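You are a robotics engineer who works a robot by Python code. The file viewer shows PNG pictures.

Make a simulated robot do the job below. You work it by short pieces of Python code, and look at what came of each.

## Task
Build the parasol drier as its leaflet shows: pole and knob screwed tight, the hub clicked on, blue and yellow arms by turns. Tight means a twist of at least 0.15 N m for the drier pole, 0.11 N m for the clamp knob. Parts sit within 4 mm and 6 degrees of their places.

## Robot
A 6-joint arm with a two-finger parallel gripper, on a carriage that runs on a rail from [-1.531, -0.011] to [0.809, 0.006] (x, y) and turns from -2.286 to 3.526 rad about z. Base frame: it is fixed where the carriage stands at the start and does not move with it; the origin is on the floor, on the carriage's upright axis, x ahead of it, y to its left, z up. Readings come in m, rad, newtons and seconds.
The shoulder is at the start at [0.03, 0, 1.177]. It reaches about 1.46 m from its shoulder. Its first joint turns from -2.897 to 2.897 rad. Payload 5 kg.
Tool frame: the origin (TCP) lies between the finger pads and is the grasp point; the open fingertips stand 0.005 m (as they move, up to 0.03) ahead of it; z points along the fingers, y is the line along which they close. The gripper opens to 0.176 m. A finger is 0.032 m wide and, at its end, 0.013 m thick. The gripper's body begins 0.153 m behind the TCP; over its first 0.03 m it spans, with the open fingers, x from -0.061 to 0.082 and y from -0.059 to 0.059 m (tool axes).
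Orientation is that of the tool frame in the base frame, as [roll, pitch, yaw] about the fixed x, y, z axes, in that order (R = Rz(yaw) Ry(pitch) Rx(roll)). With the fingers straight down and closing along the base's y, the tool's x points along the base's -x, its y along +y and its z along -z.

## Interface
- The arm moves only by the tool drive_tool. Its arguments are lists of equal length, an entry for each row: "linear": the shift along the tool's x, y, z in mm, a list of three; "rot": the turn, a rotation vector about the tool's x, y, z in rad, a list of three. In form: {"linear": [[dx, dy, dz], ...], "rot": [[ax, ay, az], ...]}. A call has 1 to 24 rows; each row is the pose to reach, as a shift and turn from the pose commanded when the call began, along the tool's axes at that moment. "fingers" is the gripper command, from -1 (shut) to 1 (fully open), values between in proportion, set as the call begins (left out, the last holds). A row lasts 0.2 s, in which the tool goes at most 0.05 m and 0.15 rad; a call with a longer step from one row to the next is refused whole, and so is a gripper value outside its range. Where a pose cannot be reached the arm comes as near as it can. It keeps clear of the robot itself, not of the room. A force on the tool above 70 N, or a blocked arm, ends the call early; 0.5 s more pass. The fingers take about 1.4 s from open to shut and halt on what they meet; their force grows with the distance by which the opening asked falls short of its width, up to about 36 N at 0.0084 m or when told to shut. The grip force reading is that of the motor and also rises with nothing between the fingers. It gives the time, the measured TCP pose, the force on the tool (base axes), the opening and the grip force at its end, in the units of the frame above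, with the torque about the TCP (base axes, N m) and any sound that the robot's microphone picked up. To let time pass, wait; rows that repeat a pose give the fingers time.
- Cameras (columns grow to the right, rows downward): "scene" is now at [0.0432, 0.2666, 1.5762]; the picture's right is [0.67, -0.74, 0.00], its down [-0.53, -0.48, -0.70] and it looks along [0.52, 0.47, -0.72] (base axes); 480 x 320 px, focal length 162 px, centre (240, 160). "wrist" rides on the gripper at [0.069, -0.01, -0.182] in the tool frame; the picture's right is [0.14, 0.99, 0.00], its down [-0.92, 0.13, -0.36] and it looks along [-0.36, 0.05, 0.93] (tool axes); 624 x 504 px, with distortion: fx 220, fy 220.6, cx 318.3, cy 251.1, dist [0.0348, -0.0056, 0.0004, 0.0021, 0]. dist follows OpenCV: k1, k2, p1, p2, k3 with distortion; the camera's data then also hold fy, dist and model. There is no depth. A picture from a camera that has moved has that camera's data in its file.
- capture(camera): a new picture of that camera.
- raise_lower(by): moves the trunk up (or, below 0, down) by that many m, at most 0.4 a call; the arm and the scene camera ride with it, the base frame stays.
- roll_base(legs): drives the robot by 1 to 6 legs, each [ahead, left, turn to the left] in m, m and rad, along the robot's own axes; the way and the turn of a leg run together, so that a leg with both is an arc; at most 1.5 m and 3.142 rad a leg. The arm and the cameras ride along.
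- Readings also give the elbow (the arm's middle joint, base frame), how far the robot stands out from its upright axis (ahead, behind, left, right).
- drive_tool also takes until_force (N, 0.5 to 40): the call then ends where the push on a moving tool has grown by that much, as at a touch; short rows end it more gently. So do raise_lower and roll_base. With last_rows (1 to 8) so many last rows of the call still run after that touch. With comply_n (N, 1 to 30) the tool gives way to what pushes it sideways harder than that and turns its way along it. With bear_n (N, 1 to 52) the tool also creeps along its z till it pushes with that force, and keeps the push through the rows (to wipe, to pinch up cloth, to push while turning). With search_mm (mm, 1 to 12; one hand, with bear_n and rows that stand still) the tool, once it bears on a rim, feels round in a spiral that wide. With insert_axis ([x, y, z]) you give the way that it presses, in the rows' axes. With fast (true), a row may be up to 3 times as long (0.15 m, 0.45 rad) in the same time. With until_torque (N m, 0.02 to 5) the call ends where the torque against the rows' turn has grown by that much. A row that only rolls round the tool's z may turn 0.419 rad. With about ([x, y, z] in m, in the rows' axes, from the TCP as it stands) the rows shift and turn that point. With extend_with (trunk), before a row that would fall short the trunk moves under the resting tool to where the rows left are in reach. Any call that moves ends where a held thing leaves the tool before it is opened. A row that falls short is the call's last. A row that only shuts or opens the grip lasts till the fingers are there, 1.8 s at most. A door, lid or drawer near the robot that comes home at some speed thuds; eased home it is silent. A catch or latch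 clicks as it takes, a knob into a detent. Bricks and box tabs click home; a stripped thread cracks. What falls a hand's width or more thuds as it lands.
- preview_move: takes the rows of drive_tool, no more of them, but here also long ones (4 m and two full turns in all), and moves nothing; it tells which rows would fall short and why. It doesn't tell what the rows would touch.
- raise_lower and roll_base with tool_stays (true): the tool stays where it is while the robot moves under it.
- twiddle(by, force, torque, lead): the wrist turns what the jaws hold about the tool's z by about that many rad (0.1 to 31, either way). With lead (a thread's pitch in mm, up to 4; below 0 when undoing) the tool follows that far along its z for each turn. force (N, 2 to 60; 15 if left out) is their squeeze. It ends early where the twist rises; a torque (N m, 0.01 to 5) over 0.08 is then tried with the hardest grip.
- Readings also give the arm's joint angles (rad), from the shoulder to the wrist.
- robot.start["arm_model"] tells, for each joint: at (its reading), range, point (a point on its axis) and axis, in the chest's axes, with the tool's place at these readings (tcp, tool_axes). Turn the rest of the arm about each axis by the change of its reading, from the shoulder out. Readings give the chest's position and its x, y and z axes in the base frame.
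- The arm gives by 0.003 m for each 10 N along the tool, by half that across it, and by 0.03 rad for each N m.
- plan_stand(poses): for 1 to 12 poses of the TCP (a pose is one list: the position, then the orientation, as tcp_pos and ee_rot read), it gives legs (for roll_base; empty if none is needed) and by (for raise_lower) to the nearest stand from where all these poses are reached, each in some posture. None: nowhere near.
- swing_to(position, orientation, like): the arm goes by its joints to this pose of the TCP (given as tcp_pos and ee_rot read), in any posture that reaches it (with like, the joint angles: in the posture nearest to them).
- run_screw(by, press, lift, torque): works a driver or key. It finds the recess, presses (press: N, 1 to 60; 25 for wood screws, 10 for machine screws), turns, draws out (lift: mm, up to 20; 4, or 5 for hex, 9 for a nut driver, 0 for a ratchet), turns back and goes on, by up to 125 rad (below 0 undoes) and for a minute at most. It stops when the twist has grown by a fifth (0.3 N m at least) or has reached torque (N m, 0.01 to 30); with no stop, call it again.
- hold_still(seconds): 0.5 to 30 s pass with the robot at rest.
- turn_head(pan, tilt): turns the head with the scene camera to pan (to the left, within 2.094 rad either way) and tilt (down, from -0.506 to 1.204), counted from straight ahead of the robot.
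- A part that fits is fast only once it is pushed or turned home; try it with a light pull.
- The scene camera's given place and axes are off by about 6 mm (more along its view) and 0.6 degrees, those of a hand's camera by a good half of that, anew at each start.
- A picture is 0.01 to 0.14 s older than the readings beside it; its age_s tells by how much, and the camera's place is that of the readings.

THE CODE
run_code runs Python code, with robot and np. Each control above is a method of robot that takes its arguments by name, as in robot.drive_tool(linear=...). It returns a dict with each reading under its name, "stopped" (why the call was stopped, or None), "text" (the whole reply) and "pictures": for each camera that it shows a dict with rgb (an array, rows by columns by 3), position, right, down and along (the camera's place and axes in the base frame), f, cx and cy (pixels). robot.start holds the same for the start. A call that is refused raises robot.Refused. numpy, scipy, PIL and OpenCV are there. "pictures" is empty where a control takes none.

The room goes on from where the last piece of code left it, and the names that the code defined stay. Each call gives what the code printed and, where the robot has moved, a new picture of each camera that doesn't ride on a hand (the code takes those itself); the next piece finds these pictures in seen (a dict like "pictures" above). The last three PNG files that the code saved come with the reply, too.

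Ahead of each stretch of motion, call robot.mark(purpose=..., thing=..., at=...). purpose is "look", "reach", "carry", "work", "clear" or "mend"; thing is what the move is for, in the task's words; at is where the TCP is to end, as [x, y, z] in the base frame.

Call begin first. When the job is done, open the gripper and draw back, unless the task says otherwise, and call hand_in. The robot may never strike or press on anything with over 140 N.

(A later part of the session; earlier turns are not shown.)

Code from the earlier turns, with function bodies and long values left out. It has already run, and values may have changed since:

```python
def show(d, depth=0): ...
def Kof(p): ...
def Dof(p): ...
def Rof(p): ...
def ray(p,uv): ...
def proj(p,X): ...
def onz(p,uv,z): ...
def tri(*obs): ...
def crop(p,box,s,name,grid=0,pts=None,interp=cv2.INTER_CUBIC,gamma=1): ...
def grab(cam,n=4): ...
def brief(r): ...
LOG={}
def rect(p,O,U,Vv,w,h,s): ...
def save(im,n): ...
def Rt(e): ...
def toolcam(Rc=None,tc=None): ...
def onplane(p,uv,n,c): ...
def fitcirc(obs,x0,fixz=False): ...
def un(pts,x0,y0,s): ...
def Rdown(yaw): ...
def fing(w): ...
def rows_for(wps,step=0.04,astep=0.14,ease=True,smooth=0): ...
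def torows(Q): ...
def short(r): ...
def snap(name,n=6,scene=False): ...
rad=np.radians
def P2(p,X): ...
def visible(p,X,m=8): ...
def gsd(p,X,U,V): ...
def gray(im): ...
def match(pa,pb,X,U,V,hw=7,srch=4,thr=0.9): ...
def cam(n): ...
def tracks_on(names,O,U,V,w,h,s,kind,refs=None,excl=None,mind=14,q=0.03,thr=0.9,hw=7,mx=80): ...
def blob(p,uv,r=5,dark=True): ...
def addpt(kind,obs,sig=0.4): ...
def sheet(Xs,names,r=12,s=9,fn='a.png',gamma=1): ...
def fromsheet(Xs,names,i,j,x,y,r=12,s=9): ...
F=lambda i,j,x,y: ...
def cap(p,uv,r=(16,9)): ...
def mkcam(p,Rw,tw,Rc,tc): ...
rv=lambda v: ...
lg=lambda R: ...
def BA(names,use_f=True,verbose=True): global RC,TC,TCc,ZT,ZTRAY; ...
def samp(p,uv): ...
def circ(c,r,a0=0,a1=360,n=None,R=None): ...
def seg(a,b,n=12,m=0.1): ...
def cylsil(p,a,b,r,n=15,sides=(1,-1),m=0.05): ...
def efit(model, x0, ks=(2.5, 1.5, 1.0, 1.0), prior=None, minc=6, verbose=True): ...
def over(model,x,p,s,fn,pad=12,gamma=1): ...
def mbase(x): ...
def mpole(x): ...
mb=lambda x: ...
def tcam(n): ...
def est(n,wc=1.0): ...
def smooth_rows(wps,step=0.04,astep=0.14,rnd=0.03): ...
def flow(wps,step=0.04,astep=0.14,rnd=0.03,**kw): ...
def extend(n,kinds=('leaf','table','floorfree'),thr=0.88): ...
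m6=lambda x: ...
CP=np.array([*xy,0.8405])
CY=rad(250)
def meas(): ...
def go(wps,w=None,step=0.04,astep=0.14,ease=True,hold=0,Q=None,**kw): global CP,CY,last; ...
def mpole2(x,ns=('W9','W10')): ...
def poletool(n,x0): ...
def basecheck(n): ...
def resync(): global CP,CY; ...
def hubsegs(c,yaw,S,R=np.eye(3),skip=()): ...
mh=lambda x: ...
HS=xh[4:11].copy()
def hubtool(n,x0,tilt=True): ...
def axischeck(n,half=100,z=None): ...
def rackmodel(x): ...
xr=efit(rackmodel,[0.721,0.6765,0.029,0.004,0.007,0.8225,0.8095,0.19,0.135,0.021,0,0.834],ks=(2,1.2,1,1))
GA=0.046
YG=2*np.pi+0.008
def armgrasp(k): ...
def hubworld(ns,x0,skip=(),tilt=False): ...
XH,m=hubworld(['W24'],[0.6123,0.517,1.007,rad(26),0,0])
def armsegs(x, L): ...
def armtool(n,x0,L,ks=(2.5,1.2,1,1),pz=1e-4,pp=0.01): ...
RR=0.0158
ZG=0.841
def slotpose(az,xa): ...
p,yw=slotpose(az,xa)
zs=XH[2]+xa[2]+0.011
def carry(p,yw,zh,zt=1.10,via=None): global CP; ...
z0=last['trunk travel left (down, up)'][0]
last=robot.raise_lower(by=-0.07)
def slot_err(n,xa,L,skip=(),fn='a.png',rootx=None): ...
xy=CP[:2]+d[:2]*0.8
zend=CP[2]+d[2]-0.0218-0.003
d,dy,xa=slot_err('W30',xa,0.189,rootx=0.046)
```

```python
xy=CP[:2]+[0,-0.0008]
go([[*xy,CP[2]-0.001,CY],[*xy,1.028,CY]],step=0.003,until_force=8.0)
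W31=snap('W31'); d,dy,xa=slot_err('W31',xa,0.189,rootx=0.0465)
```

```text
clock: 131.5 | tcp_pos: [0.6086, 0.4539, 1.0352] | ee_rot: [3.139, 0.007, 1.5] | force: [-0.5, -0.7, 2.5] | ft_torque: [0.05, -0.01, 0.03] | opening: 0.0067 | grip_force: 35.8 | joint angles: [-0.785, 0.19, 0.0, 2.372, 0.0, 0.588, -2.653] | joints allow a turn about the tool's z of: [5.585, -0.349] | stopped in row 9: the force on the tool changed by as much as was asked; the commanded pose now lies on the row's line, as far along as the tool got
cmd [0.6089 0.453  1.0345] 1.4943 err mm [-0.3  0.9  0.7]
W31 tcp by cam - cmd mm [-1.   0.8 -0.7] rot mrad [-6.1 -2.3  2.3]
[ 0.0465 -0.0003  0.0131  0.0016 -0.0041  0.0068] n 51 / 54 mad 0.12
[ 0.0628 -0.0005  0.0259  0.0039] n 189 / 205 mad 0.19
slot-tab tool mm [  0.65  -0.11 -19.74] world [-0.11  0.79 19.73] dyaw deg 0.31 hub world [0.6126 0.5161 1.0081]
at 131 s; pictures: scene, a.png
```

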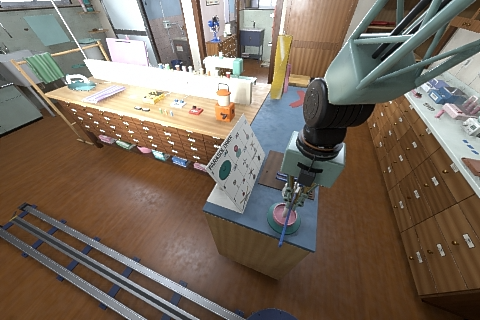

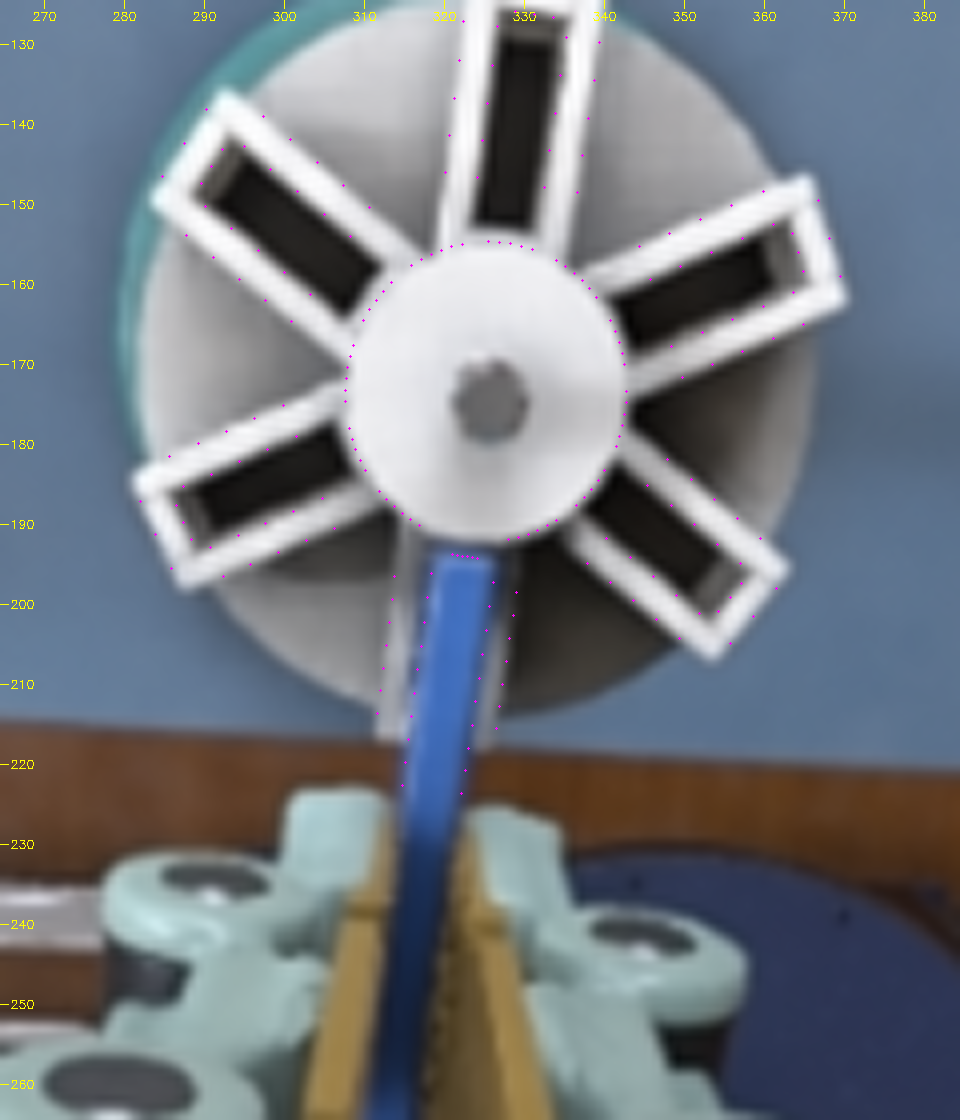

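```python
robot.mark(purpose='work',thing='blue arm',at=[CP[0],CP[1],1.034])
go([[CP[0],CP[1],1.0295,CY]],step=0.002,until_force=12.0)
W32=snap('W32'); d,dy,xa=slot_err('W32',xa,0.189,rootx=0.0465)
```

```text
clock: 133.0 | tcp_pos: [0.6092, 0.4534, 1.0339] | ee_rot: [3.138, -0.003, 1.497] | force: [-0.1, 0.0, 1.2] | ft_torque: [0.03, -0.01, 0.03] | opening: 0.0067 | grip_force: 35.4 | joint angles: [-0.789, 0.185, 0.0, 2.379, -0.009, 0.574, -2.642] | joints allow a turn about the tool's z of: [5.585, -0.349] | stopped in row 4: the force on the tool changed by as much as was asked; the commanded pose now lies on the row's line, as far along as the tool got
cmd [0.6089 0.453  1.0339] 1.4943 err mm [ 0.3  0.4 -0. ]
W32 tcp by cam - cmd mm [ 1.4 -0.   0. ] rot mrad [ 4.  -3.4  3.7]
[ 0.0466 -0.0003  0.0131  0.0015 -0.0047  0.0068] n 50 / 54 mad 0.11
[ 0.0632 -0.0005  0.0262  0.0042] n 190 / 205 mad 0.19
slot-tab tool mm [  1.02  -0.12 -19.7 ] world [-0.12  0.96 19.7 ] dyaw deg 0.32 hub world [0.6136 0.5162 1.0079]
at 133 s; pictures: scene, a.png
```

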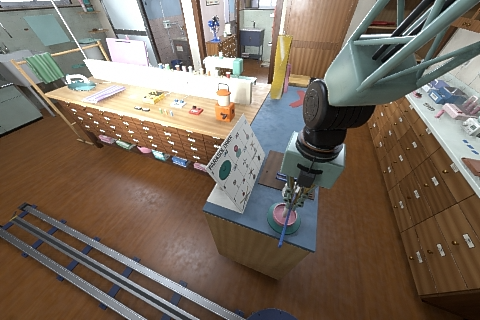

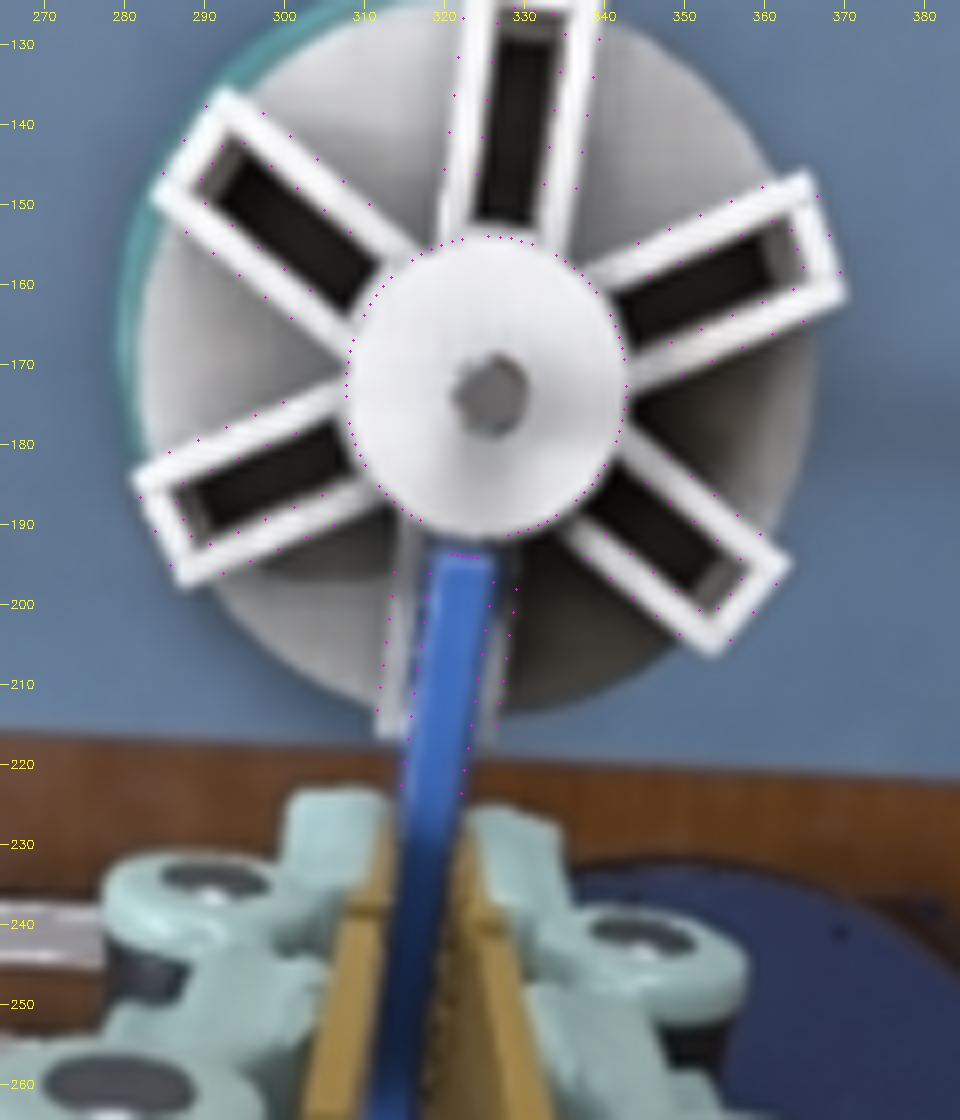

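```python
RR=0.0164
def leave_and_reach(k,thing,prev,nm,via=None,zt=1.09):
    robot.mark(purpose='clear',thing=prev,at=[CP[0],CP[1],1.07])
    go([[*CP,CY]],w=0.0135)
    go([[CP[0],CP[1],1.068,CY]],step=0.02)
    a=snap(nm+'a')
    g=armgrasp(k)-np.array([0,0.0002])
    robot.mark(purpose='reach',thing=thing,at=[*g,ZG])
    flow([[CP[0],CP[1],zt,CY]]+(via or [])+[[*g,zt,YG],[*g,0.864,YG]],rnd=0.06)
    b=snap(nm+'b')
    return a,b
def grip(k,nm):
    global xa
    L=0.189 if k<3 else 0.1347
    xa,m,c=armtool(nm+'b',[GA,0,meas()[2]-0.8242,0,0,0.0068],L)
    d=Rdown(CY)@np.array([xa[0]-GA,xa[1]+0.0003,0]); print(d); assert np.linalg.norm(d)<0.004
    go([[*(CP+0.7*d)[:2],ZG,CY]],step=0.012)
    snap(nm+'c'); xa,m,c=armtool(nm+'c',[GA,0,meas()[2]-0.8242,0,0,0.0068],L)
    assert abs(xa[1])<0.002 and abs(last['force'][2])<6
    go([[*CP,CY]],w=0.0)
    snap(nm+'d'); xa,m,c=armtool(nm+'d',[xa[0],0,meas()[2]-0.8242,0,0,0.0068],L); over(m,xa,c,5,'c.png',pad=40)
a,b=leave_and_reach(1,'blue arm','blue arm','B2')
crop(a,(200,100,440,400),4,'a.png',20); crop(b,(0,0,624,420),2,'b.png',50)
grip(1,'B2')
```

```text
clock: 133.6 | tcp_pos: [0.6092, 0.4535, 1.0337] | ee_rot: [3.139, 0.007, 1.498] | force: [0.1, -0.4, 0.3] | mean force: [0.26, 0.47, 0.75] | ft_torque: [-0.02, -0.02, 0.03] | opening: 0.0144 | grip_force: 0.0 | joint angles: [-0.782, 0.188, 0.0, 2.375, 0.007, 0.583, -2.662] | joints allow a turn about the tool's z of: [5.585, -0.349]
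cmd [0.6089 0.453  1.0339] 1.4943 err mm [ 0.3  0.5 -0.2]
clock: 134.6 | tcp_pos: [0.6095, 0.4543, 1.0673] | ee_rot: [3.139, 0.007, 1.498] | force: [-0.1, -0.1, 0.4] | ft_torque: [-0.03, -0.02, 0.01] | opening: 0.0144 | grip_force: 0.0 | joint angles: [-0.782, 0.141, 0.0, 2.339, 0.005, 0.667, -2.662] | joints allow a turn about the tool's z of: [5.585, -0.349]
cmd [0.6089 0.453  1.068 ] 1.4943 err mm [ 0.6  1.3 -0.7]
B2a tcp by cam - cmd mm [ 0.6  1.8 -1.3] rot mrad [-6.   1.5  4. ]
clock: 138.4 | tcp_pos: [0.6722, 0.7033, 0.8603] | ee_rot: [3.134, -0.003, 0.014] | force: [0.0, -0.3, 0.4] | ft_torque: [0.1, 0.04, -0.02] | opening: 0.0144 | grip_force: 0.0 | joint angles: [-0.552, 0.656, 0.0, 2.021, -0.005, 0.475, -1.398] | joints allow a turn about the tool's z of: [4.363, -1.571]
cmd [0.6742 0.7051 0.864 ] 0.008 err mm [-2.  -1.8 -3.7]
B2b tcp by cam - cmd mm [-1.7 -2.7 -2.9] rot mrad [-7.2 -4.9  4.7]
[ 0.0474  0.0044  0.0365  0.0087 -0.0015  0.0078] n 35 / 54 mad 0.12
[ 0.0014 -0.0047  0.    ]
Traceback (most recent call last):
  File "code46", line 25, in <module>
    grip(1,'B2')
    ~~~~^^^^^^^^
  File "code46", line 17, in grip
    d=Rdown(CY)@np.array([xa[0]-GA,xa[1]+0.0003,0]); print(d); assert np.linalg.norm(d)<0.004
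                                                                      ^^^^^^^^^^^^^^^^^^^^^^^
AssertionError
at 138 s; pictures: scene, a.png, b.png
```

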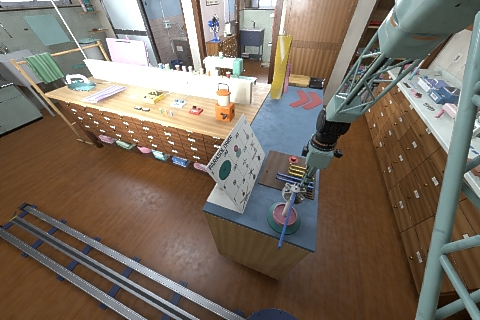

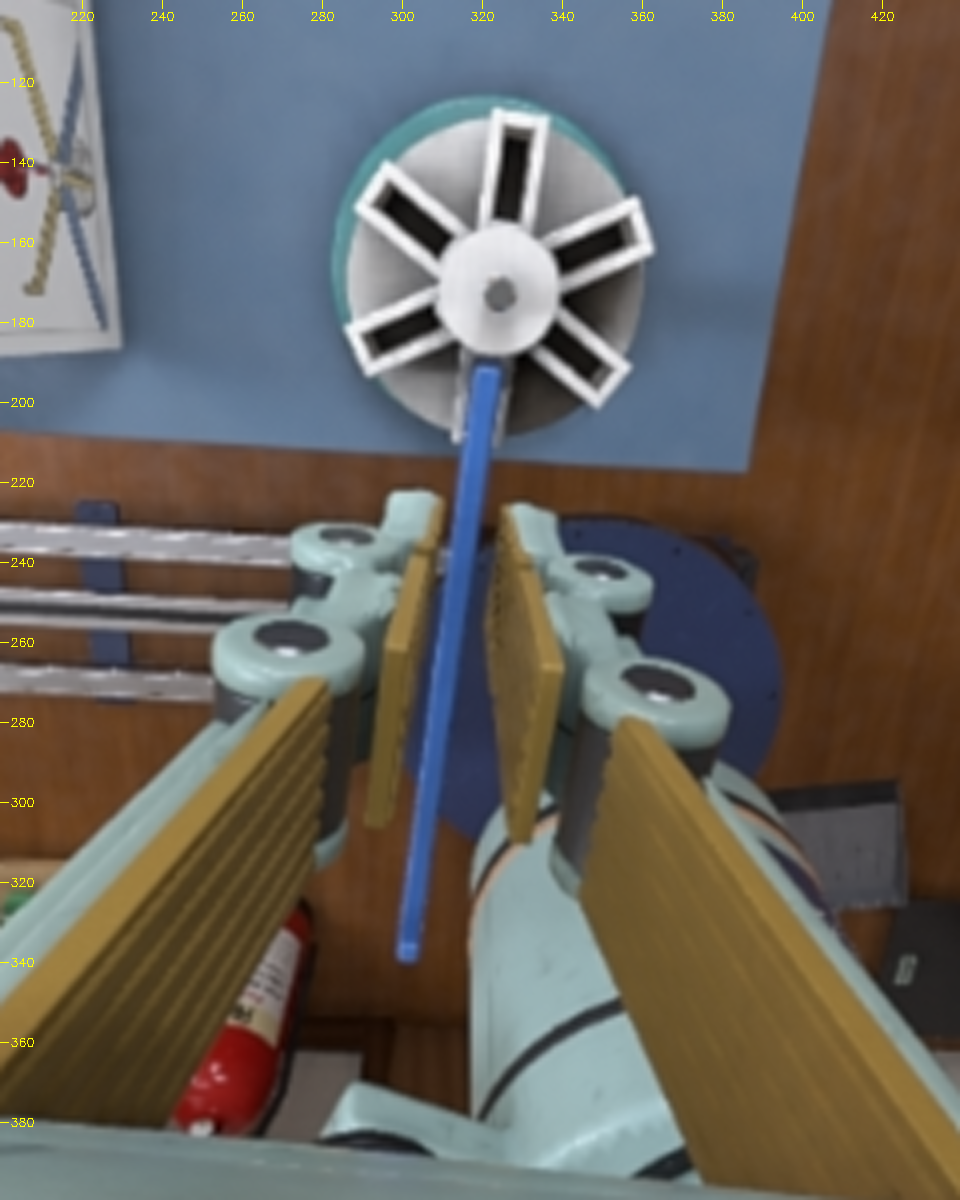

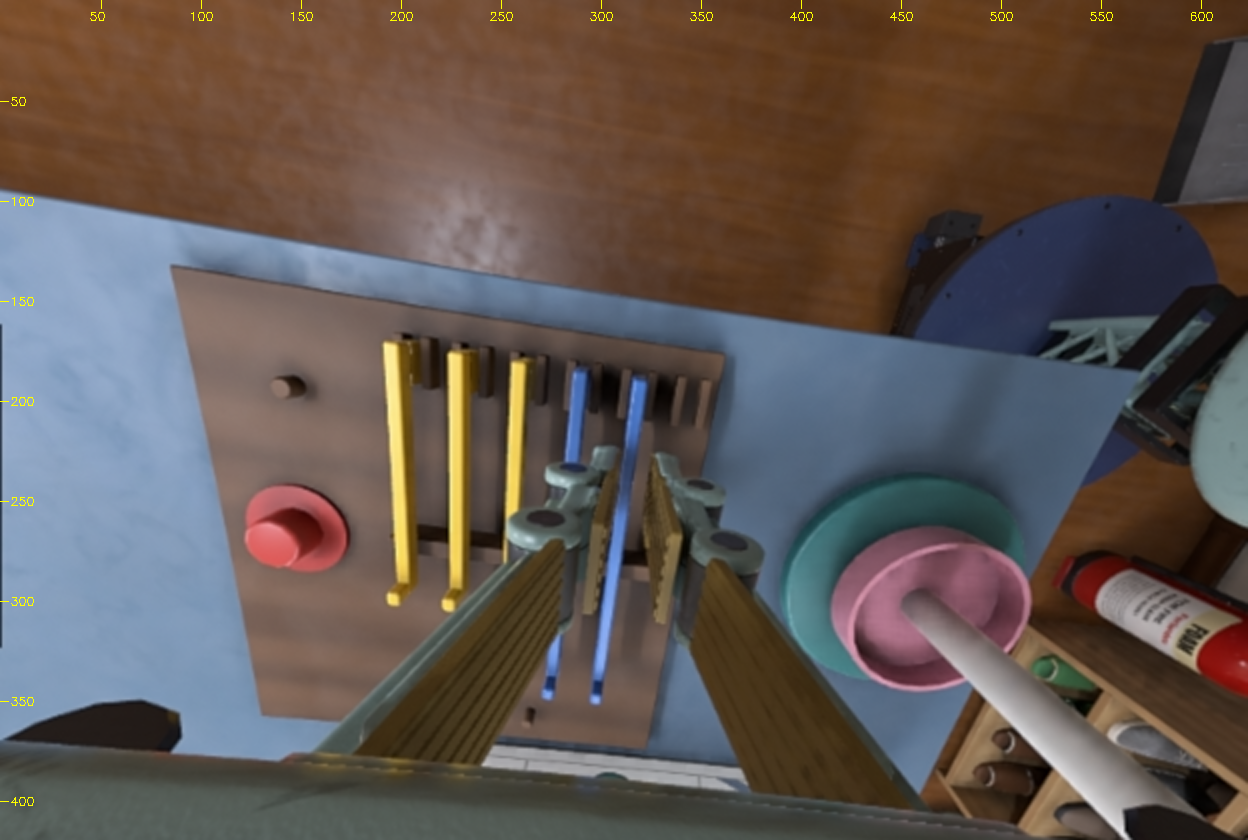

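```python
def arm0(n,k):
    cw=est(n,0); r=cw['Rw'].T@(np.array([xr[0]+xr[10]*k,xr[1]+xr[2]*k,0.8242])-cw['tw']); return [*r,(LOG[n]['rot'][2]-0.008),0,0.0068]
def grip(k,nm):
    global xa
    L=0.189 if k<3 else 0.1347
    xa,m,c=armtool(nm+'b',arm0(nm+'b',k),L)
    d=Rdown(CY)@np.array([xa[0]-GA,xa[1]-GA*xa[3]+0.0003,0]); print(d); assert np.linalg.norm(d)<0.0045
    xy=(CP+0.7*d)[:2]; z=ZG+max(0,0.5*(CP[2]-meas()[2]))
    go(None,Q=[[*xy,CP[2]-0.004,CY],[*xy,z+0.010,CY],[*xy,z+0.003,CY],[*xy,z,CY]])
    snap(nm+'c'); xa,m,c=armtool(nm+'c',arm0(nm+'c',k),L)
    assert abs(xa[1])<0.0025 and abs(last['force'][2])<6
    d=Rdown(CY)@np.array([0,xa[1]-GA*xa[3]+0.0003,0])
    if np.linalg.norm(d)>0.0007: go([[*(CP+d),CY]],w=0.0,hold=3)
    else: go([[*CP,CY]],w=0.0)
    snap(nm+'d'); xa,m,c=armtool(nm+'d',[xa[0],0,meas()[2]-0.8242,0,0,0.0068],L); over(m,xa,c,5,'c.png',pad=40)
grip(1,'B2')
```

```text
[ 0.0472 -0.0028  0.0367  0.0081 -0.0084  0.0066] n 54 / 54 mad 0.1
[ 0.0012  0.0029 -0.    ]
clock: 139.5 | tcp_pos: [0.6747, 0.706, 0.8393] | ee_rot: [3.136, -0.003, 0.014] | force: [0.2, -0.6, -0.5] | ft_torque: [0.0, -0.02, 0.02] | opening: 0.0144 | grip_force: 0.1 | joint angles: [-0.548, 0.686, 0.0, 2.021, -0.005, 0.442, -1.401] | joints allow a turn about the tool's z of: [4.363, -1.571]
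cmd [0.675  0.7072 0.8426] 0.008 err mm [-0.3 -1.2 -3.3]
B2c tcp by cam - cmd mm [-1.3 -0.5 -2.7] rot mrad [-6.9 -4.3  4.2]
[ 0.0456  0.0012  0.0156  0.0106 -0.0038  0.0069] n 52 / 54 mad 0.1
clock: 140.9 | tcp_pos: [0.6748, 0.7059, 0.8393] | ee_rot: [3.135, -0.004, 0.013] | force: [-0.3, 0.0, -0.4] | mean force: [0.04, -0.01, -0.06] | ft_torque: [-0.03, -0.02, 0.0] | opening: 0.0069 | grip_force: 35.6 | joint angles: [-0.548, 0.686, 0.0, 2.021, -0.005, 0.442, -1.401] | joints allow a turn about the tool's z of: [4.363, -1.571]
cmd [0.675  0.7062 0.8426] 0.008 err mm [-0.2 -0.3 -3.3]
B2d tcp by cam - cmd mm [-1.3  0.3 -2.7] rot mrad [-7.1 -4.4  3.8]
[ 0.0455 -0.0005  0.0154  0.0009 -0.0041  0.0063] n 54 / 54 mad 0.09
at 141 s; pictures: scene, c.png
```

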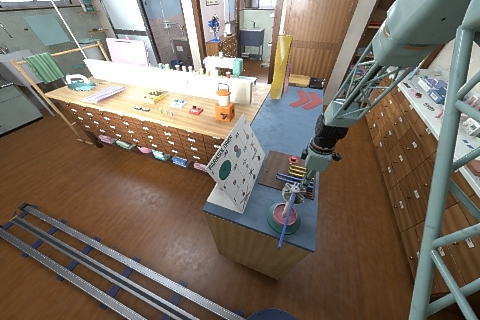

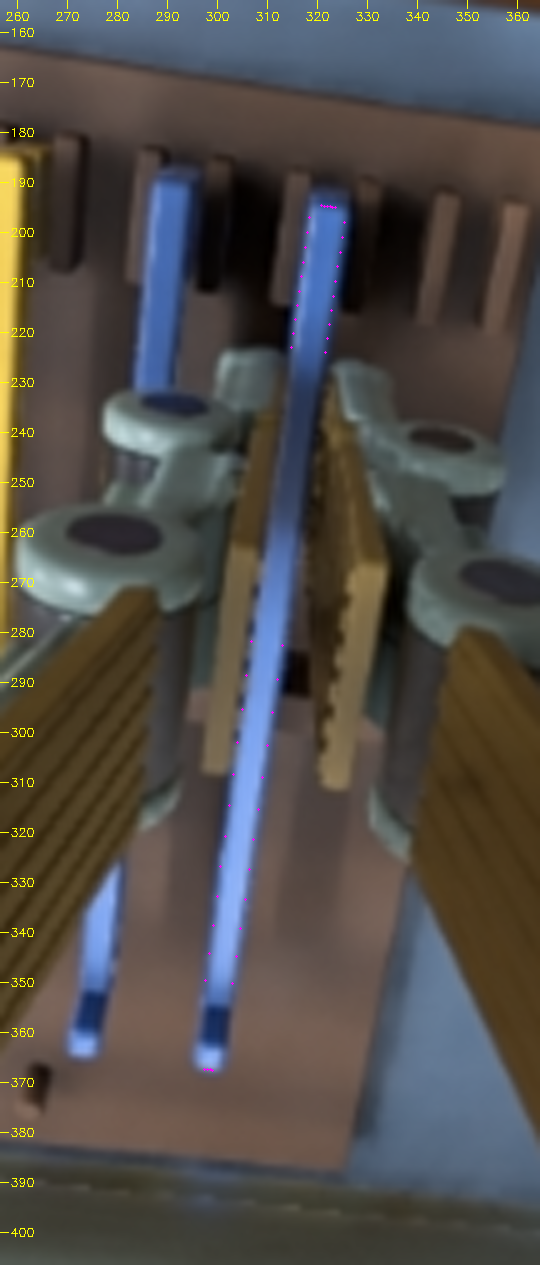

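```python
OFF=np.array([-0.0003,0.0])
def to_slot(azdeg,k,thing,nm,skip,via=None):
    global xa,rootx,d,dy,L
    L=0.189 if k<3 else 0.1347; rootx=xa[0]+0.0002
    az=XH[3]+rad(azdeg-26); p,yw=slotpose(az,xa); zs=1.0207+xa[2]; ph=p+0.002*np.array([np.cos(az),np.sin(az)])
    lin,rot=torows(np.array([[CP[0],CP[1],1.10,CY],[*(CP[:2]+p)/2,1.10,(yw+CY)/2],[*p,1.10,yw],[*p,zs-0.005,yw]])); pv=robot.preview_move(linear=lin,rot=rot)['text']; print(pv); assert 'every row' in pv
    robot.mark(purpose='carry',thing=thing,at=[*p,zs])
    carry(ph,yw,zs+0.031,via=via); assert not last['stopped']
    snap(nm+'e'); d,dy,xa=slot_err(nm+'e',xa,L,skip,rootx=rootx,fn='a.png')
def to_mouth(nm,skip):
    global xa,d,dy
    assert np.linalg.norm(d[:2])<0.006
    go([[*(CP[:2]+0.9*d[:2]),CP[2]+d[2]+0.003,CY+0.7*dy]],step=0.005)
    snap(nm+'f'); d,dy,xa=slot_err(nm+'f',xa,L,skip,rootx=rootx,fn='b.png')
def insert(nm,skip):
    global xa,d,dy
    assert np.linalg.norm(d[:2])<0.002
    xy=CP[:2]+d[:2]*0.8; zend=CP[2]+d[2]-0.020-0.005
    go([[*xy,CP[2]-0.001,CY],[*xy,zend,CY]],step=0.003,until_force=10.0)
    snap(nm+'g'); d,dy,xa=slot_err(nm+'g',xa,L,skip,rootx=rootx,fn='c.png')
to_slot(146,1,'blue arm','B2',(5,))
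to_mouth('B2',(5,))
```

```text
would fall short: row 3, 4 (row 3: the arm would meet the robot's body; short by 0.006 m and 0.017 rad; the last pose is in reach with the trunk moved by 0.1 m; with extend_with the robot looks for a place from which the rows are in reach)
Traceback (most recent call last):
  File "code48", line 22, in <module>
    to_slot(146,1,'blue arm','B2',(5,))
    ~~~~~~~^^^^^^^^^^^^^^^^^^^^^^^^^^^^
  File "code48", line 7, in to_slot
    lin,rot=torows(np.array([[CP[0],CP[1],1.10,CY],[*(CP[:2]+p)/2,1.10,(yw+CY)/2],[*p,1.10,yw],[*p,zs-0.005,yw]])); pv=robot.preview_move(linear=lin,rot=rot)['text']; print(pv); assert 'every row' in pv
                                                                                                                                                                                         ^^^^^^^^^^^^^^^^^
AssertionError
at 141 s; pictures: scene
```

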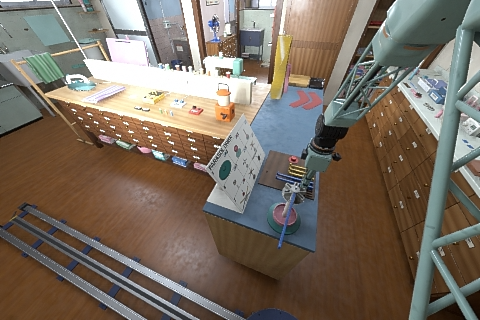

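```python
for P_ in [(0.561,0.552,1.10,326),(0.561,0.552,1.10,380),(0.575,0.552,1.10,326),(0.561,0.552,1.035,326),(0.575,0.552,1.035,326),(0.556,0.49,1.10,386),(0.556,0.49,1.035,386),(0.668,0.544,1.035,206),(0.664,0.482,1.03,146),(0.617,0.579,1.035,266),(0.612,0.517,1.05,266)]:
    lin,rot=torows(np.array([[CP[0],CP[1],1.10,(CY+rad(P_[3]))/2],[*P_[:3],rad(P_[3])]])); print(P_,robot.preview_move(linear=lin,rot=rot)['text'])
PP=[[x,y,z,np.pi,0,(rad(a)+np.pi)%(2*np.pi)-np.pi] for x,y,a in [(0.561,0.552,326),(0.556,0.49,386),(0.668,0.544,206),(0.664,0.482,146)] for z in (1.028,1.10)]+[[0.675,0.735,0.838,np.pi,0,0],[0.6,0.893,0.83,np.pi,0,-1.57]]
print(robot.plan_stand(poses=PP)['text'])
```

```text
(0.561, 0.552, 1.1, 326) would fall short: row 2 (row 2: the arm would meet the robot's body; short by 0.005 m and 0.0 rad; the last pose is in reach with the trunk moved by -0.05 m; with extend_with the robot looks for a place from which the rows are in reach)
(0.561, 0.552, 1.1, 380) would fall short: row 2 (row 2: the arm would meet the robot's body; short by 0.005 m and 0.0 rad; the last pose is in reach with the trunk moved by 0.2 m; with extend_with the robot looks for a place from which the rows are in reach)
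(0.575, 0.552, 1.1, 326) every row is in reach
(0.561, 0.552, 1.035, 326) would fall short: row 2 (row 2: the arm would meet the robot's body; short by 0.01 m and 0.017 rad; the last pose is in reach with the trunk moved by 0.1 m; with extend_with the robot looks for a place from which the rows are in reach)
(0.575, 0.552, 1.035, 326) every row is in reach
(0.556, 0.49, 1.1, 386) would fall short: row 2 (row 2: the arm would meet the robot's body; short by 0.039 m and 0.035 rad; the last pose is in reach with the trunk moved by 0.25 m; with extend_with the robot looks for a place from which the rows are in reach)
(0.556, 0.49, 1.035, 386) would fall short: row 2 (row 2: the arm would meet the robot's body; short by 0.047 m and 0.035 rad; the last pose is in reach with the trunk moved by 0.2 m; with extend_with the robot looks for a place from which the rows are in reach)
(0.668, 0.544, 1.035, 206) every row is in reach
(0.664, 0.482, 1.03, 146) every row is in reach
(0.617, 0.579, 1.035, 266) every row is in reach
(0.612, 0.517, 1.05, 266) every row is in reach
legs: [[-0.0195, 0.0493, 0.0]]
by: 0.0
at 141 s; pictures: scene
```

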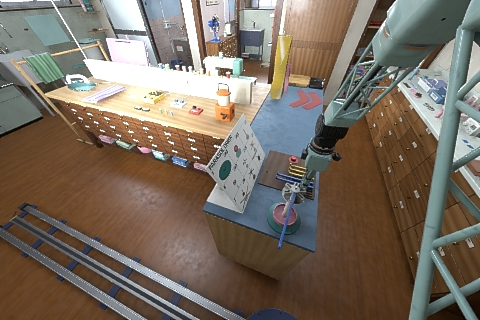

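```python
L=0.189; rootx=xa[0]+0.0002; az=XH[3]+rad(120); p,yw=slotpose(az,xa); zs=1.0207+xa[2]; ph=p+0.002*np.array([np.cos(az),np.sin(az)])
robot.mark(purpose='carry',thing='blue arm',at=[*p,zs])
c0=CP.copy(); Q1=[[c0[0],c0[1],c0[2]+dz,CY] for dz in (0.008,0.025)]
CP=np.array(Q1[-1][:3]); Q2=smooth_rows([[c0[0],c0[1],1.10,CY],[0.640,0.585,1.10,rad(328)]],rnd=0.04); CP=c0
go(None,Q=np.vstack([Q1,Q2])); assert not last['stopped']
b0=np.array(last['robot x, y, heading']); m0=meas()-CP
last=robot.roll_base(legs=[[0,0,0.12]]); print(last['text'])
b1=np.array(last['robot x, y, heading']); dth=b1[2]-b0[2]; HEAD=b1[2]
ctr=np.array([0.7826,0.0055,0]); CP=ctr+rv([0,0,dth])@(CP-ctr)+[b1[0]-b0[0],0,0]; CY+=dth; print(m0,meas()-CP,CY-2*np.pi)
lin,rot=torows(np.array([[*p,1.10,yw],[*p,zs-0.005,yw],[0.556,0.49,1.10,rad(386)],[0.556,0.49,1.03,rad(386)]])); pv=robot.preview_move(linear=lin,rot=rot)['text']; print(pv)
assert 'every row' in pv
go(None,Q=np.vstack([smooth_rows([[*ph,1.09,yw],[*ph,zs+0.036,yw]],step=0.02),[[*ph,zs+0.032,yw],[*ph,zs+0.031,yw]]]))
snap('B2e'); d,dy,xa=slot_err('B2e',xa,L,(5,),rootx=rootx,fn='a.png')
```

```text
clock: 144.0 | tcp_pos: [0.6398, 0.5863, 1.0985] | ee_rot: [3.137, -0.01, -0.553] | force: [0.4, -0.7, -0.5] | ft_torque: [0.0, 0.01, -0.04] | opening: 0.0069 | grip_force: 35.4 | joint angles: [-0.644, 0.251, 0.0, 2.084, -0.005, 0.813, -0.742] | joints allow a turn about the tool's z of: [3.665, -2.269]
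cmd [0.64  0.585 1.1  ] -0.5585 err mm [-0.2  1.3 -1.5]
clock: 145.1
tcp_pos: [0.5719, 0.5646, 1.0992]
ee_rot: [3.134, -0.007, -0.432]
force: [0.3, 0.2, -0.4]
ft_torque: [0.01, 0.03, 0.0]
opening: 0.0069
grip_force: 35.4
joint angles: [-0.642, 0.253, 0.0, 2.082, 0.0, 0.815, -0.75]
elbow: [0.7131, 0.2256, 1.7232]
trunk travel left (down, up): [-0.074, 0.276]
robot x, y, heading: [0.781, 0.0039, 1.316]
stands out: [0.564, 0.781, 2.494, 0.282]
chest position: [0.7825, 0.0049, 1.1077]
chest axes: [[0.2485, 0.9686, 0.0], [-0.9686, 0.2485, 0.0], [0.0, 0.0, 1.0]]
head pan, tilt: [0.73, 0.798]
[-0.0005  0.0011 -0.001 ] [ 0.0001 -0.0007 -0.0015] -0.4425053606381848
every row is in reach
clock: 146.3 | tcp_pos: [0.5585, 0.5511, 1.0651] | ee_rot: [3.13, -0.007, -0.583] | force: [0.2, -0.4, -1.0] | ft_torque: [-0.04, -0.05, -0.03] | opening: 0.0069 | grip_force: 35.5 | joint angles: [-0.668, 0.281, 0.0, 2.128, 0.009, 0.745, -0.579] | joints allow a turn about the tool's z of: [3.491, -2.443]
cmd [0.5592 0.5525 1.0671] -0.5926 err mm [-0.7 -1.4 -2. ]
B2e tcp by cam - cmd mm [-1.  -0.9 -1.7] rot mrad [-14.5  -1.    8.9]
[ 0.046  -0.0003  0.0154 -0.0015 -0.0077  0.0068] n 53 / 54 mad 0.09
[ 0.0641 -0.0009  0.0578 -0.0123] n 177 / 188 mad 0.2
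slot-tab tool mm [ 2.26 -0.96  9.4 ] world [ 2.41 -0.57 -9.39] dyaw deg -0.79 hub world [0.6127 0.5164 1.0086]
at 146 s; pictures: scene, a.png
```

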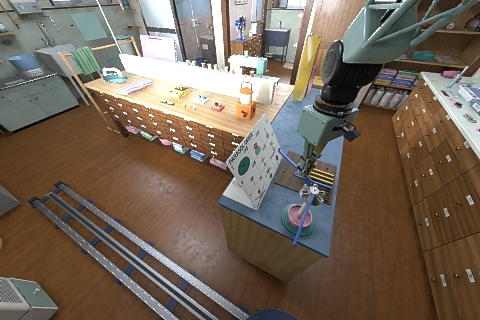

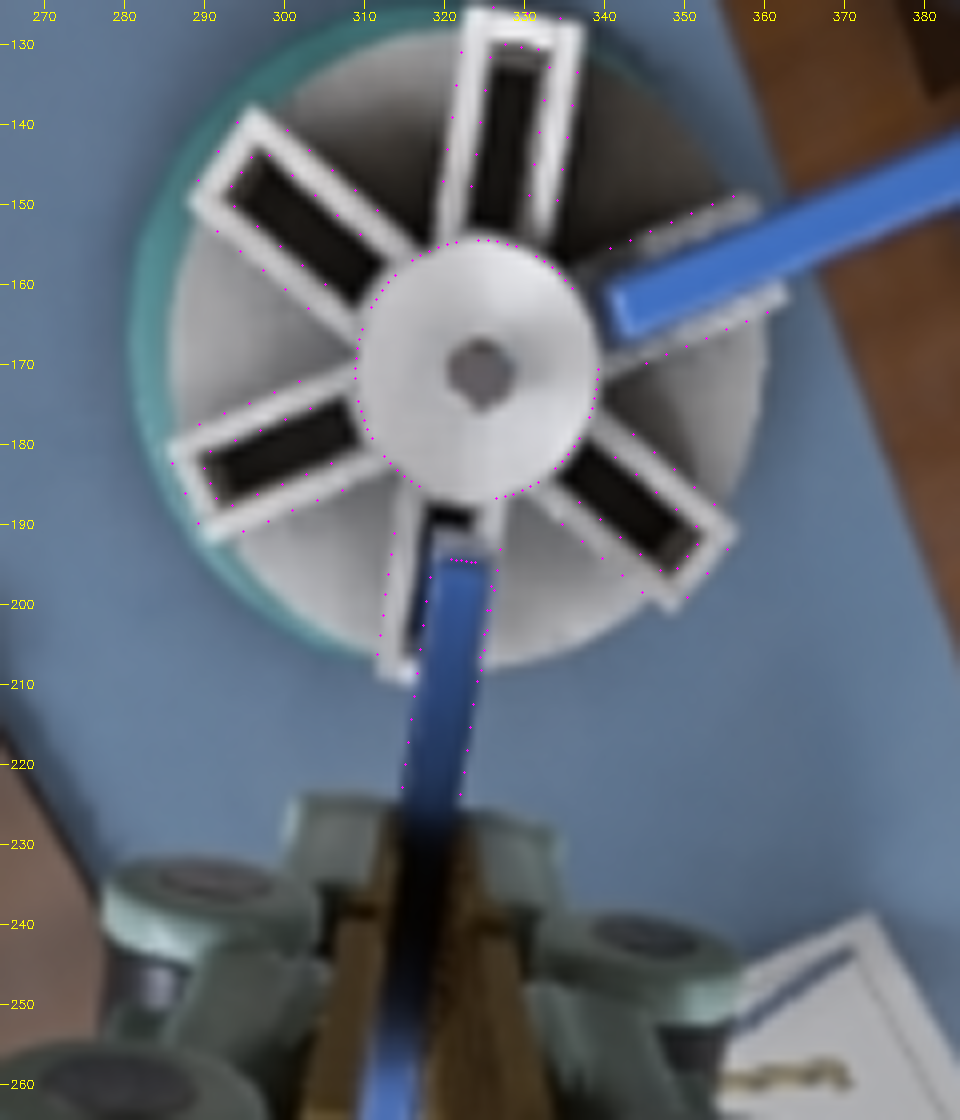

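```python
def to_mouth(nm,skip):
    global xa,d,dy
    assert np.linalg.norm(d[:2])<0.006
    da=0.7*dy; comp=da*0.036*np.array([-np.sin(CY),np.cos(CY)])
    go([[*(CP[:2]+0.9*d[:2]-comp),CP[2]+d[2]+0.003,CY+da]],step=0.005)
    snap(nm+'f'); d,dy,xa=slot_err(nm+'f',xa,L,skip,rootx=rootx,fn='b.png')
to_mouth('B2',(5,))
insert('B2',(5,))
```

```text
clock: 147.2 | tcp_pos: [0.561, 0.5521, 1.0603] | ee_rot: [3.136, -0.011, -0.59] | force: [-0.7, -0.5, 0.0] | ft_torque: [-0.01, -0.03, 0.0] | opening: 0.0069 | grip_force: 35.5 | joint angles: [-0.668, 0.286, 0.0, 2.136, -0.003, 0.731, -0.56] | joints allow a turn about the tool's z of: [3.491, -2.443]
cmd [0.5616 0.5523 1.0607] -0.6023 err mm [-0.6 -0.2 -0.4]
B2f tcp by cam - cmd mm [-1.1 -0.7 -1.1] rot mrad [-11.4  -8.2  12.1]
[ 0.046  -0.0004  0.0154 -0.002  -0.0084  0.007 ] n 52 / 54 mad 0.11
[ 0.0619  0.0004  0.0523 -0.0027] n 175 / 188 mad 0.19
slot-tab tool mm [0.02 0.7  3.85] world [-0.34 -0.63 -3.84] dyaw deg -0.27 hub world [0.6126 0.5167 1.0087]
clock: 149.9 | tcp_pos: [0.5606, 0.5515, 1.0343] | ee_rot: [3.136, -0.007, -0.592] | force: [-1.5, 0.5, 0.6] | ft_torque: [0.04, 0.02, 0.0] | opening: 0.0069 | grip_force: 35.1 | joint angles: [-0.668, 0.312, 0.0, 2.164, 0.0, 0.674, -0.564] | joints allow a turn about the tool's z of: [3.491, -2.443] | stopped in row 11: the force on the tool changed by as much as was asked; the commanded pose now lies on the row's line, as far along as the tool got
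cmd [0.5613 0.5518 1.0352] -0.6023 err mm [-0.7 -0.3 -0.9]
B2g tcp by cam - cmd mm [-1.1  1.2  0.9] rot mrad [-6.6 -3.1 12.6]
[ 0.046  -0.0004  0.0154 -0.0019 -0.005   0.0073] n 48 / 54 mad 0.2
[ 0.062  -0.0001  0.0285 -0.0027] n 173 / 188 mad 0.19
slot-tab tool mm [  0.01   0.22 -19.89] world [-0.17 -0.04 19.89] dyaw deg -0.26 hub world [0.6124 0.5175 1.0072]
at 150 s; pictures: scene, b.png, c.png
```

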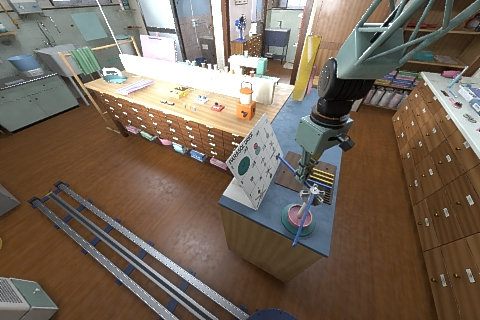

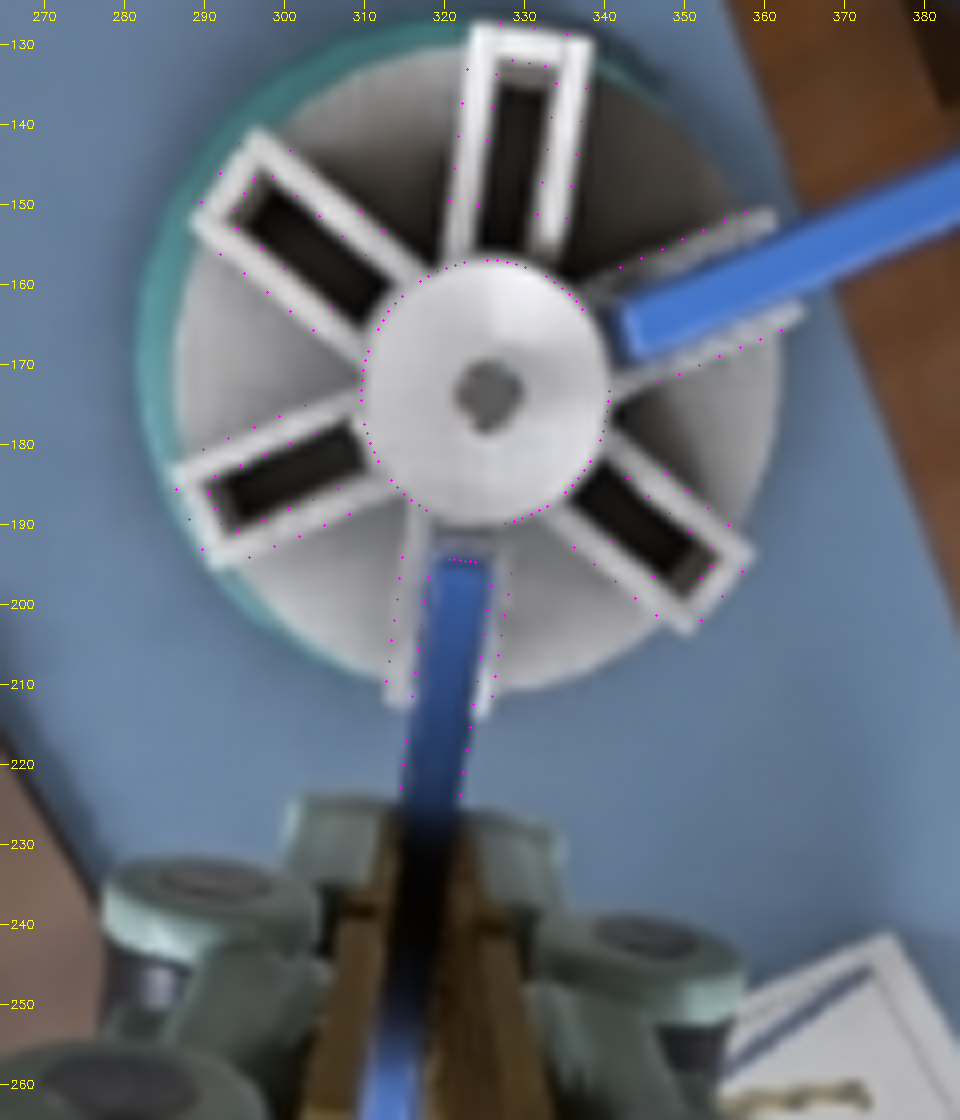

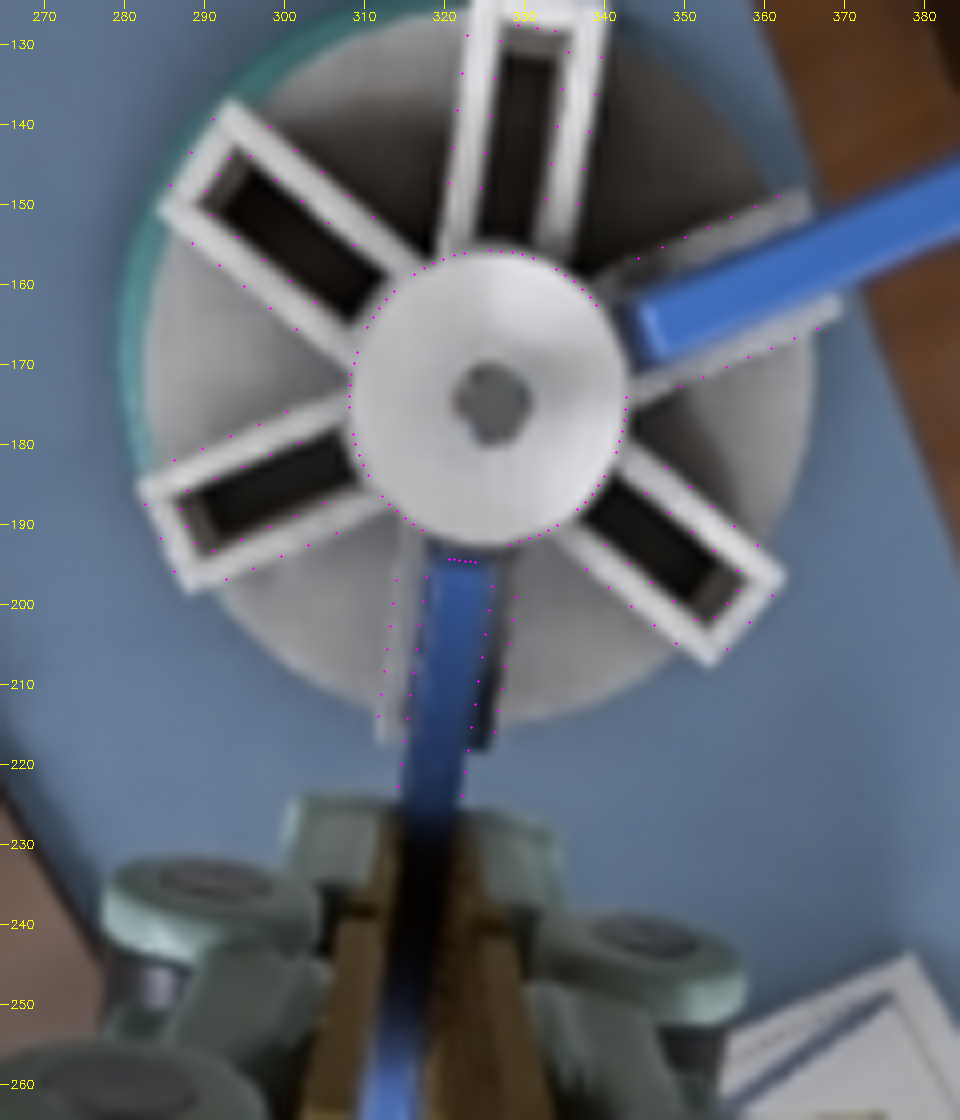

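```python
CY+=0.009; CP+=np.array([-0.0007,-0.0003,-0.0006]); OFF=np.array([0.0,0.0003])
a,b=leave_and_reach(2,'blue arm','blue arm','B3')
crop(a,(160,60,560,400),3,'a.png',20)
grip(2,'B3')
```

```text
clock: 150.4 | tcp_pos: [0.5626, 0.5506, 1.0366] | ee_rot: [3.136, -0.007, -0.592] | force: [0.5, -0.5, 0.5] | mean force: [-0.23, 0.49, 0.11] | ft_torque: [0.0, 0.04, 0.0] | opening: 0.0141 | grip_force: 0.0 | joint angles: [-0.667, 0.311, 0.0, 2.166, 0.002, 0.672, -0.567] | joints allow a turn about the tool's z of: [3.491, -2.443]
cmd [0.5606 0.5515 1.0346] -0.5933 err mm [ 2.  -0.9  2. ]
clock: 151.5 | tcp_pos: [0.5633, 0.552, 1.0696] | ee_rot: [3.138, -0.005, -0.589] | force: [-0.5, -0.3, -0.2] | ft_torque: [-0.05, -0.06, -0.01] | opening: 0.0141 | grip_force: 0.0 | joint angles: [-0.665, 0.271, 0.0, 2.131, 0.0, 0.747, -0.567] | joints allow a turn about the tool's z of: [3.491, -2.443]
cmd [0.5606 0.5515 1.068 ] -0.5933 err mm [2.7 0.5 1.6]
B3a tcp by cam - cmd mm [1.9 0.3 1.6] rot mrad [-7.5 -2.9  3.6]
clock: 154.3 | tcp_pos: [0.6736, 0.7327, 0.8633] | ee_rot: [3.131, -0.005, 0.007] | force: [0.3, -0.3, 0.3] | ft_torque: [0.02, 0.02, -0.02] | opening: 0.0141 | grip_force: 0.1 | joint angles: [-0.419, 0.677, 0.0, 1.953, -0.009, 0.524, -1.403] | joints allow a turn about the tool's z of: [4.363, -1.571]
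cmd [0.674  0.7342 0.864 ] 0.008 err mm [-0.4 -1.5 -0.7]
B3b tcp by cam - cmd mm [-0.6 -1.9 -0.4] rot mrad [-10.3  -7.3  -1.9]
[ 0.0455 -0.0023  0.0395  0.0009 -0.0074  0.0066] n 54 / 54 mad 0.11
[-0.0005  0.002  -0.    ]
clock: 155.4 | tcp_pos: [0.6739, 0.7339, 0.8415] | ee_rot: [3.131, -0.005, 0.007] | force: [0.1, 0.0, 0.5] | ft_torque: [-0.02, -0.03, 0.01] | opening: 0.0141 | grip_force: 0.0 | joint angles: [-0.417, 0.707, 0.0, 1.957, -0.009, 0.487, -1.403] | joints allow a turn about the tool's z of: [4.363, -1.571]
cmd [0.6737 0.7356 0.8413] 0.008 err mm [ 0.2 -1.7  0.2]
B3c tcp by cam - cmd mm [ 0.4 -2.2  0.3] rot mrad [-11.3  -5.4  -3.2]
[ 0.0451 -0.0001  0.0176  0.0024 -0.0102  0.0069] n 52 / 54 mad 0.09
clock: 156.2 | tcp_pos: [0.6739, 0.7338, 0.8416] | ee_rot: [3.133, -0.005, 0.007] | force: [0.5, 0.5, -0.3] | mean force: [-0.09, -0.03, -0.01] | ft_torque: [0.0, -0.02, 0.0] | opening: 0.0065 | grip_force: 35.3 | joint angles: [-0.417, 0.707, 0.0, 1.957, -0.009, 0.487, -1.401] | joints allow a turn about the tool's z of: [4.363, -1.571]
cmd [0.6737 0.7356 0.8413] 0.008 err mm [ 0.2 -1.8  0.3]
B3d tcp by cam - cmd mm [ 0.4 -2.3  0.4] rot mrad [-11.1  -5.5  -3.2]
[ 0.0453 -0.0003  0.0174  0.0006 -0.0096  0.0066] n 54 / 54 mad 0.2
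at 156 s; pictures: scene, a.png, c.png
```

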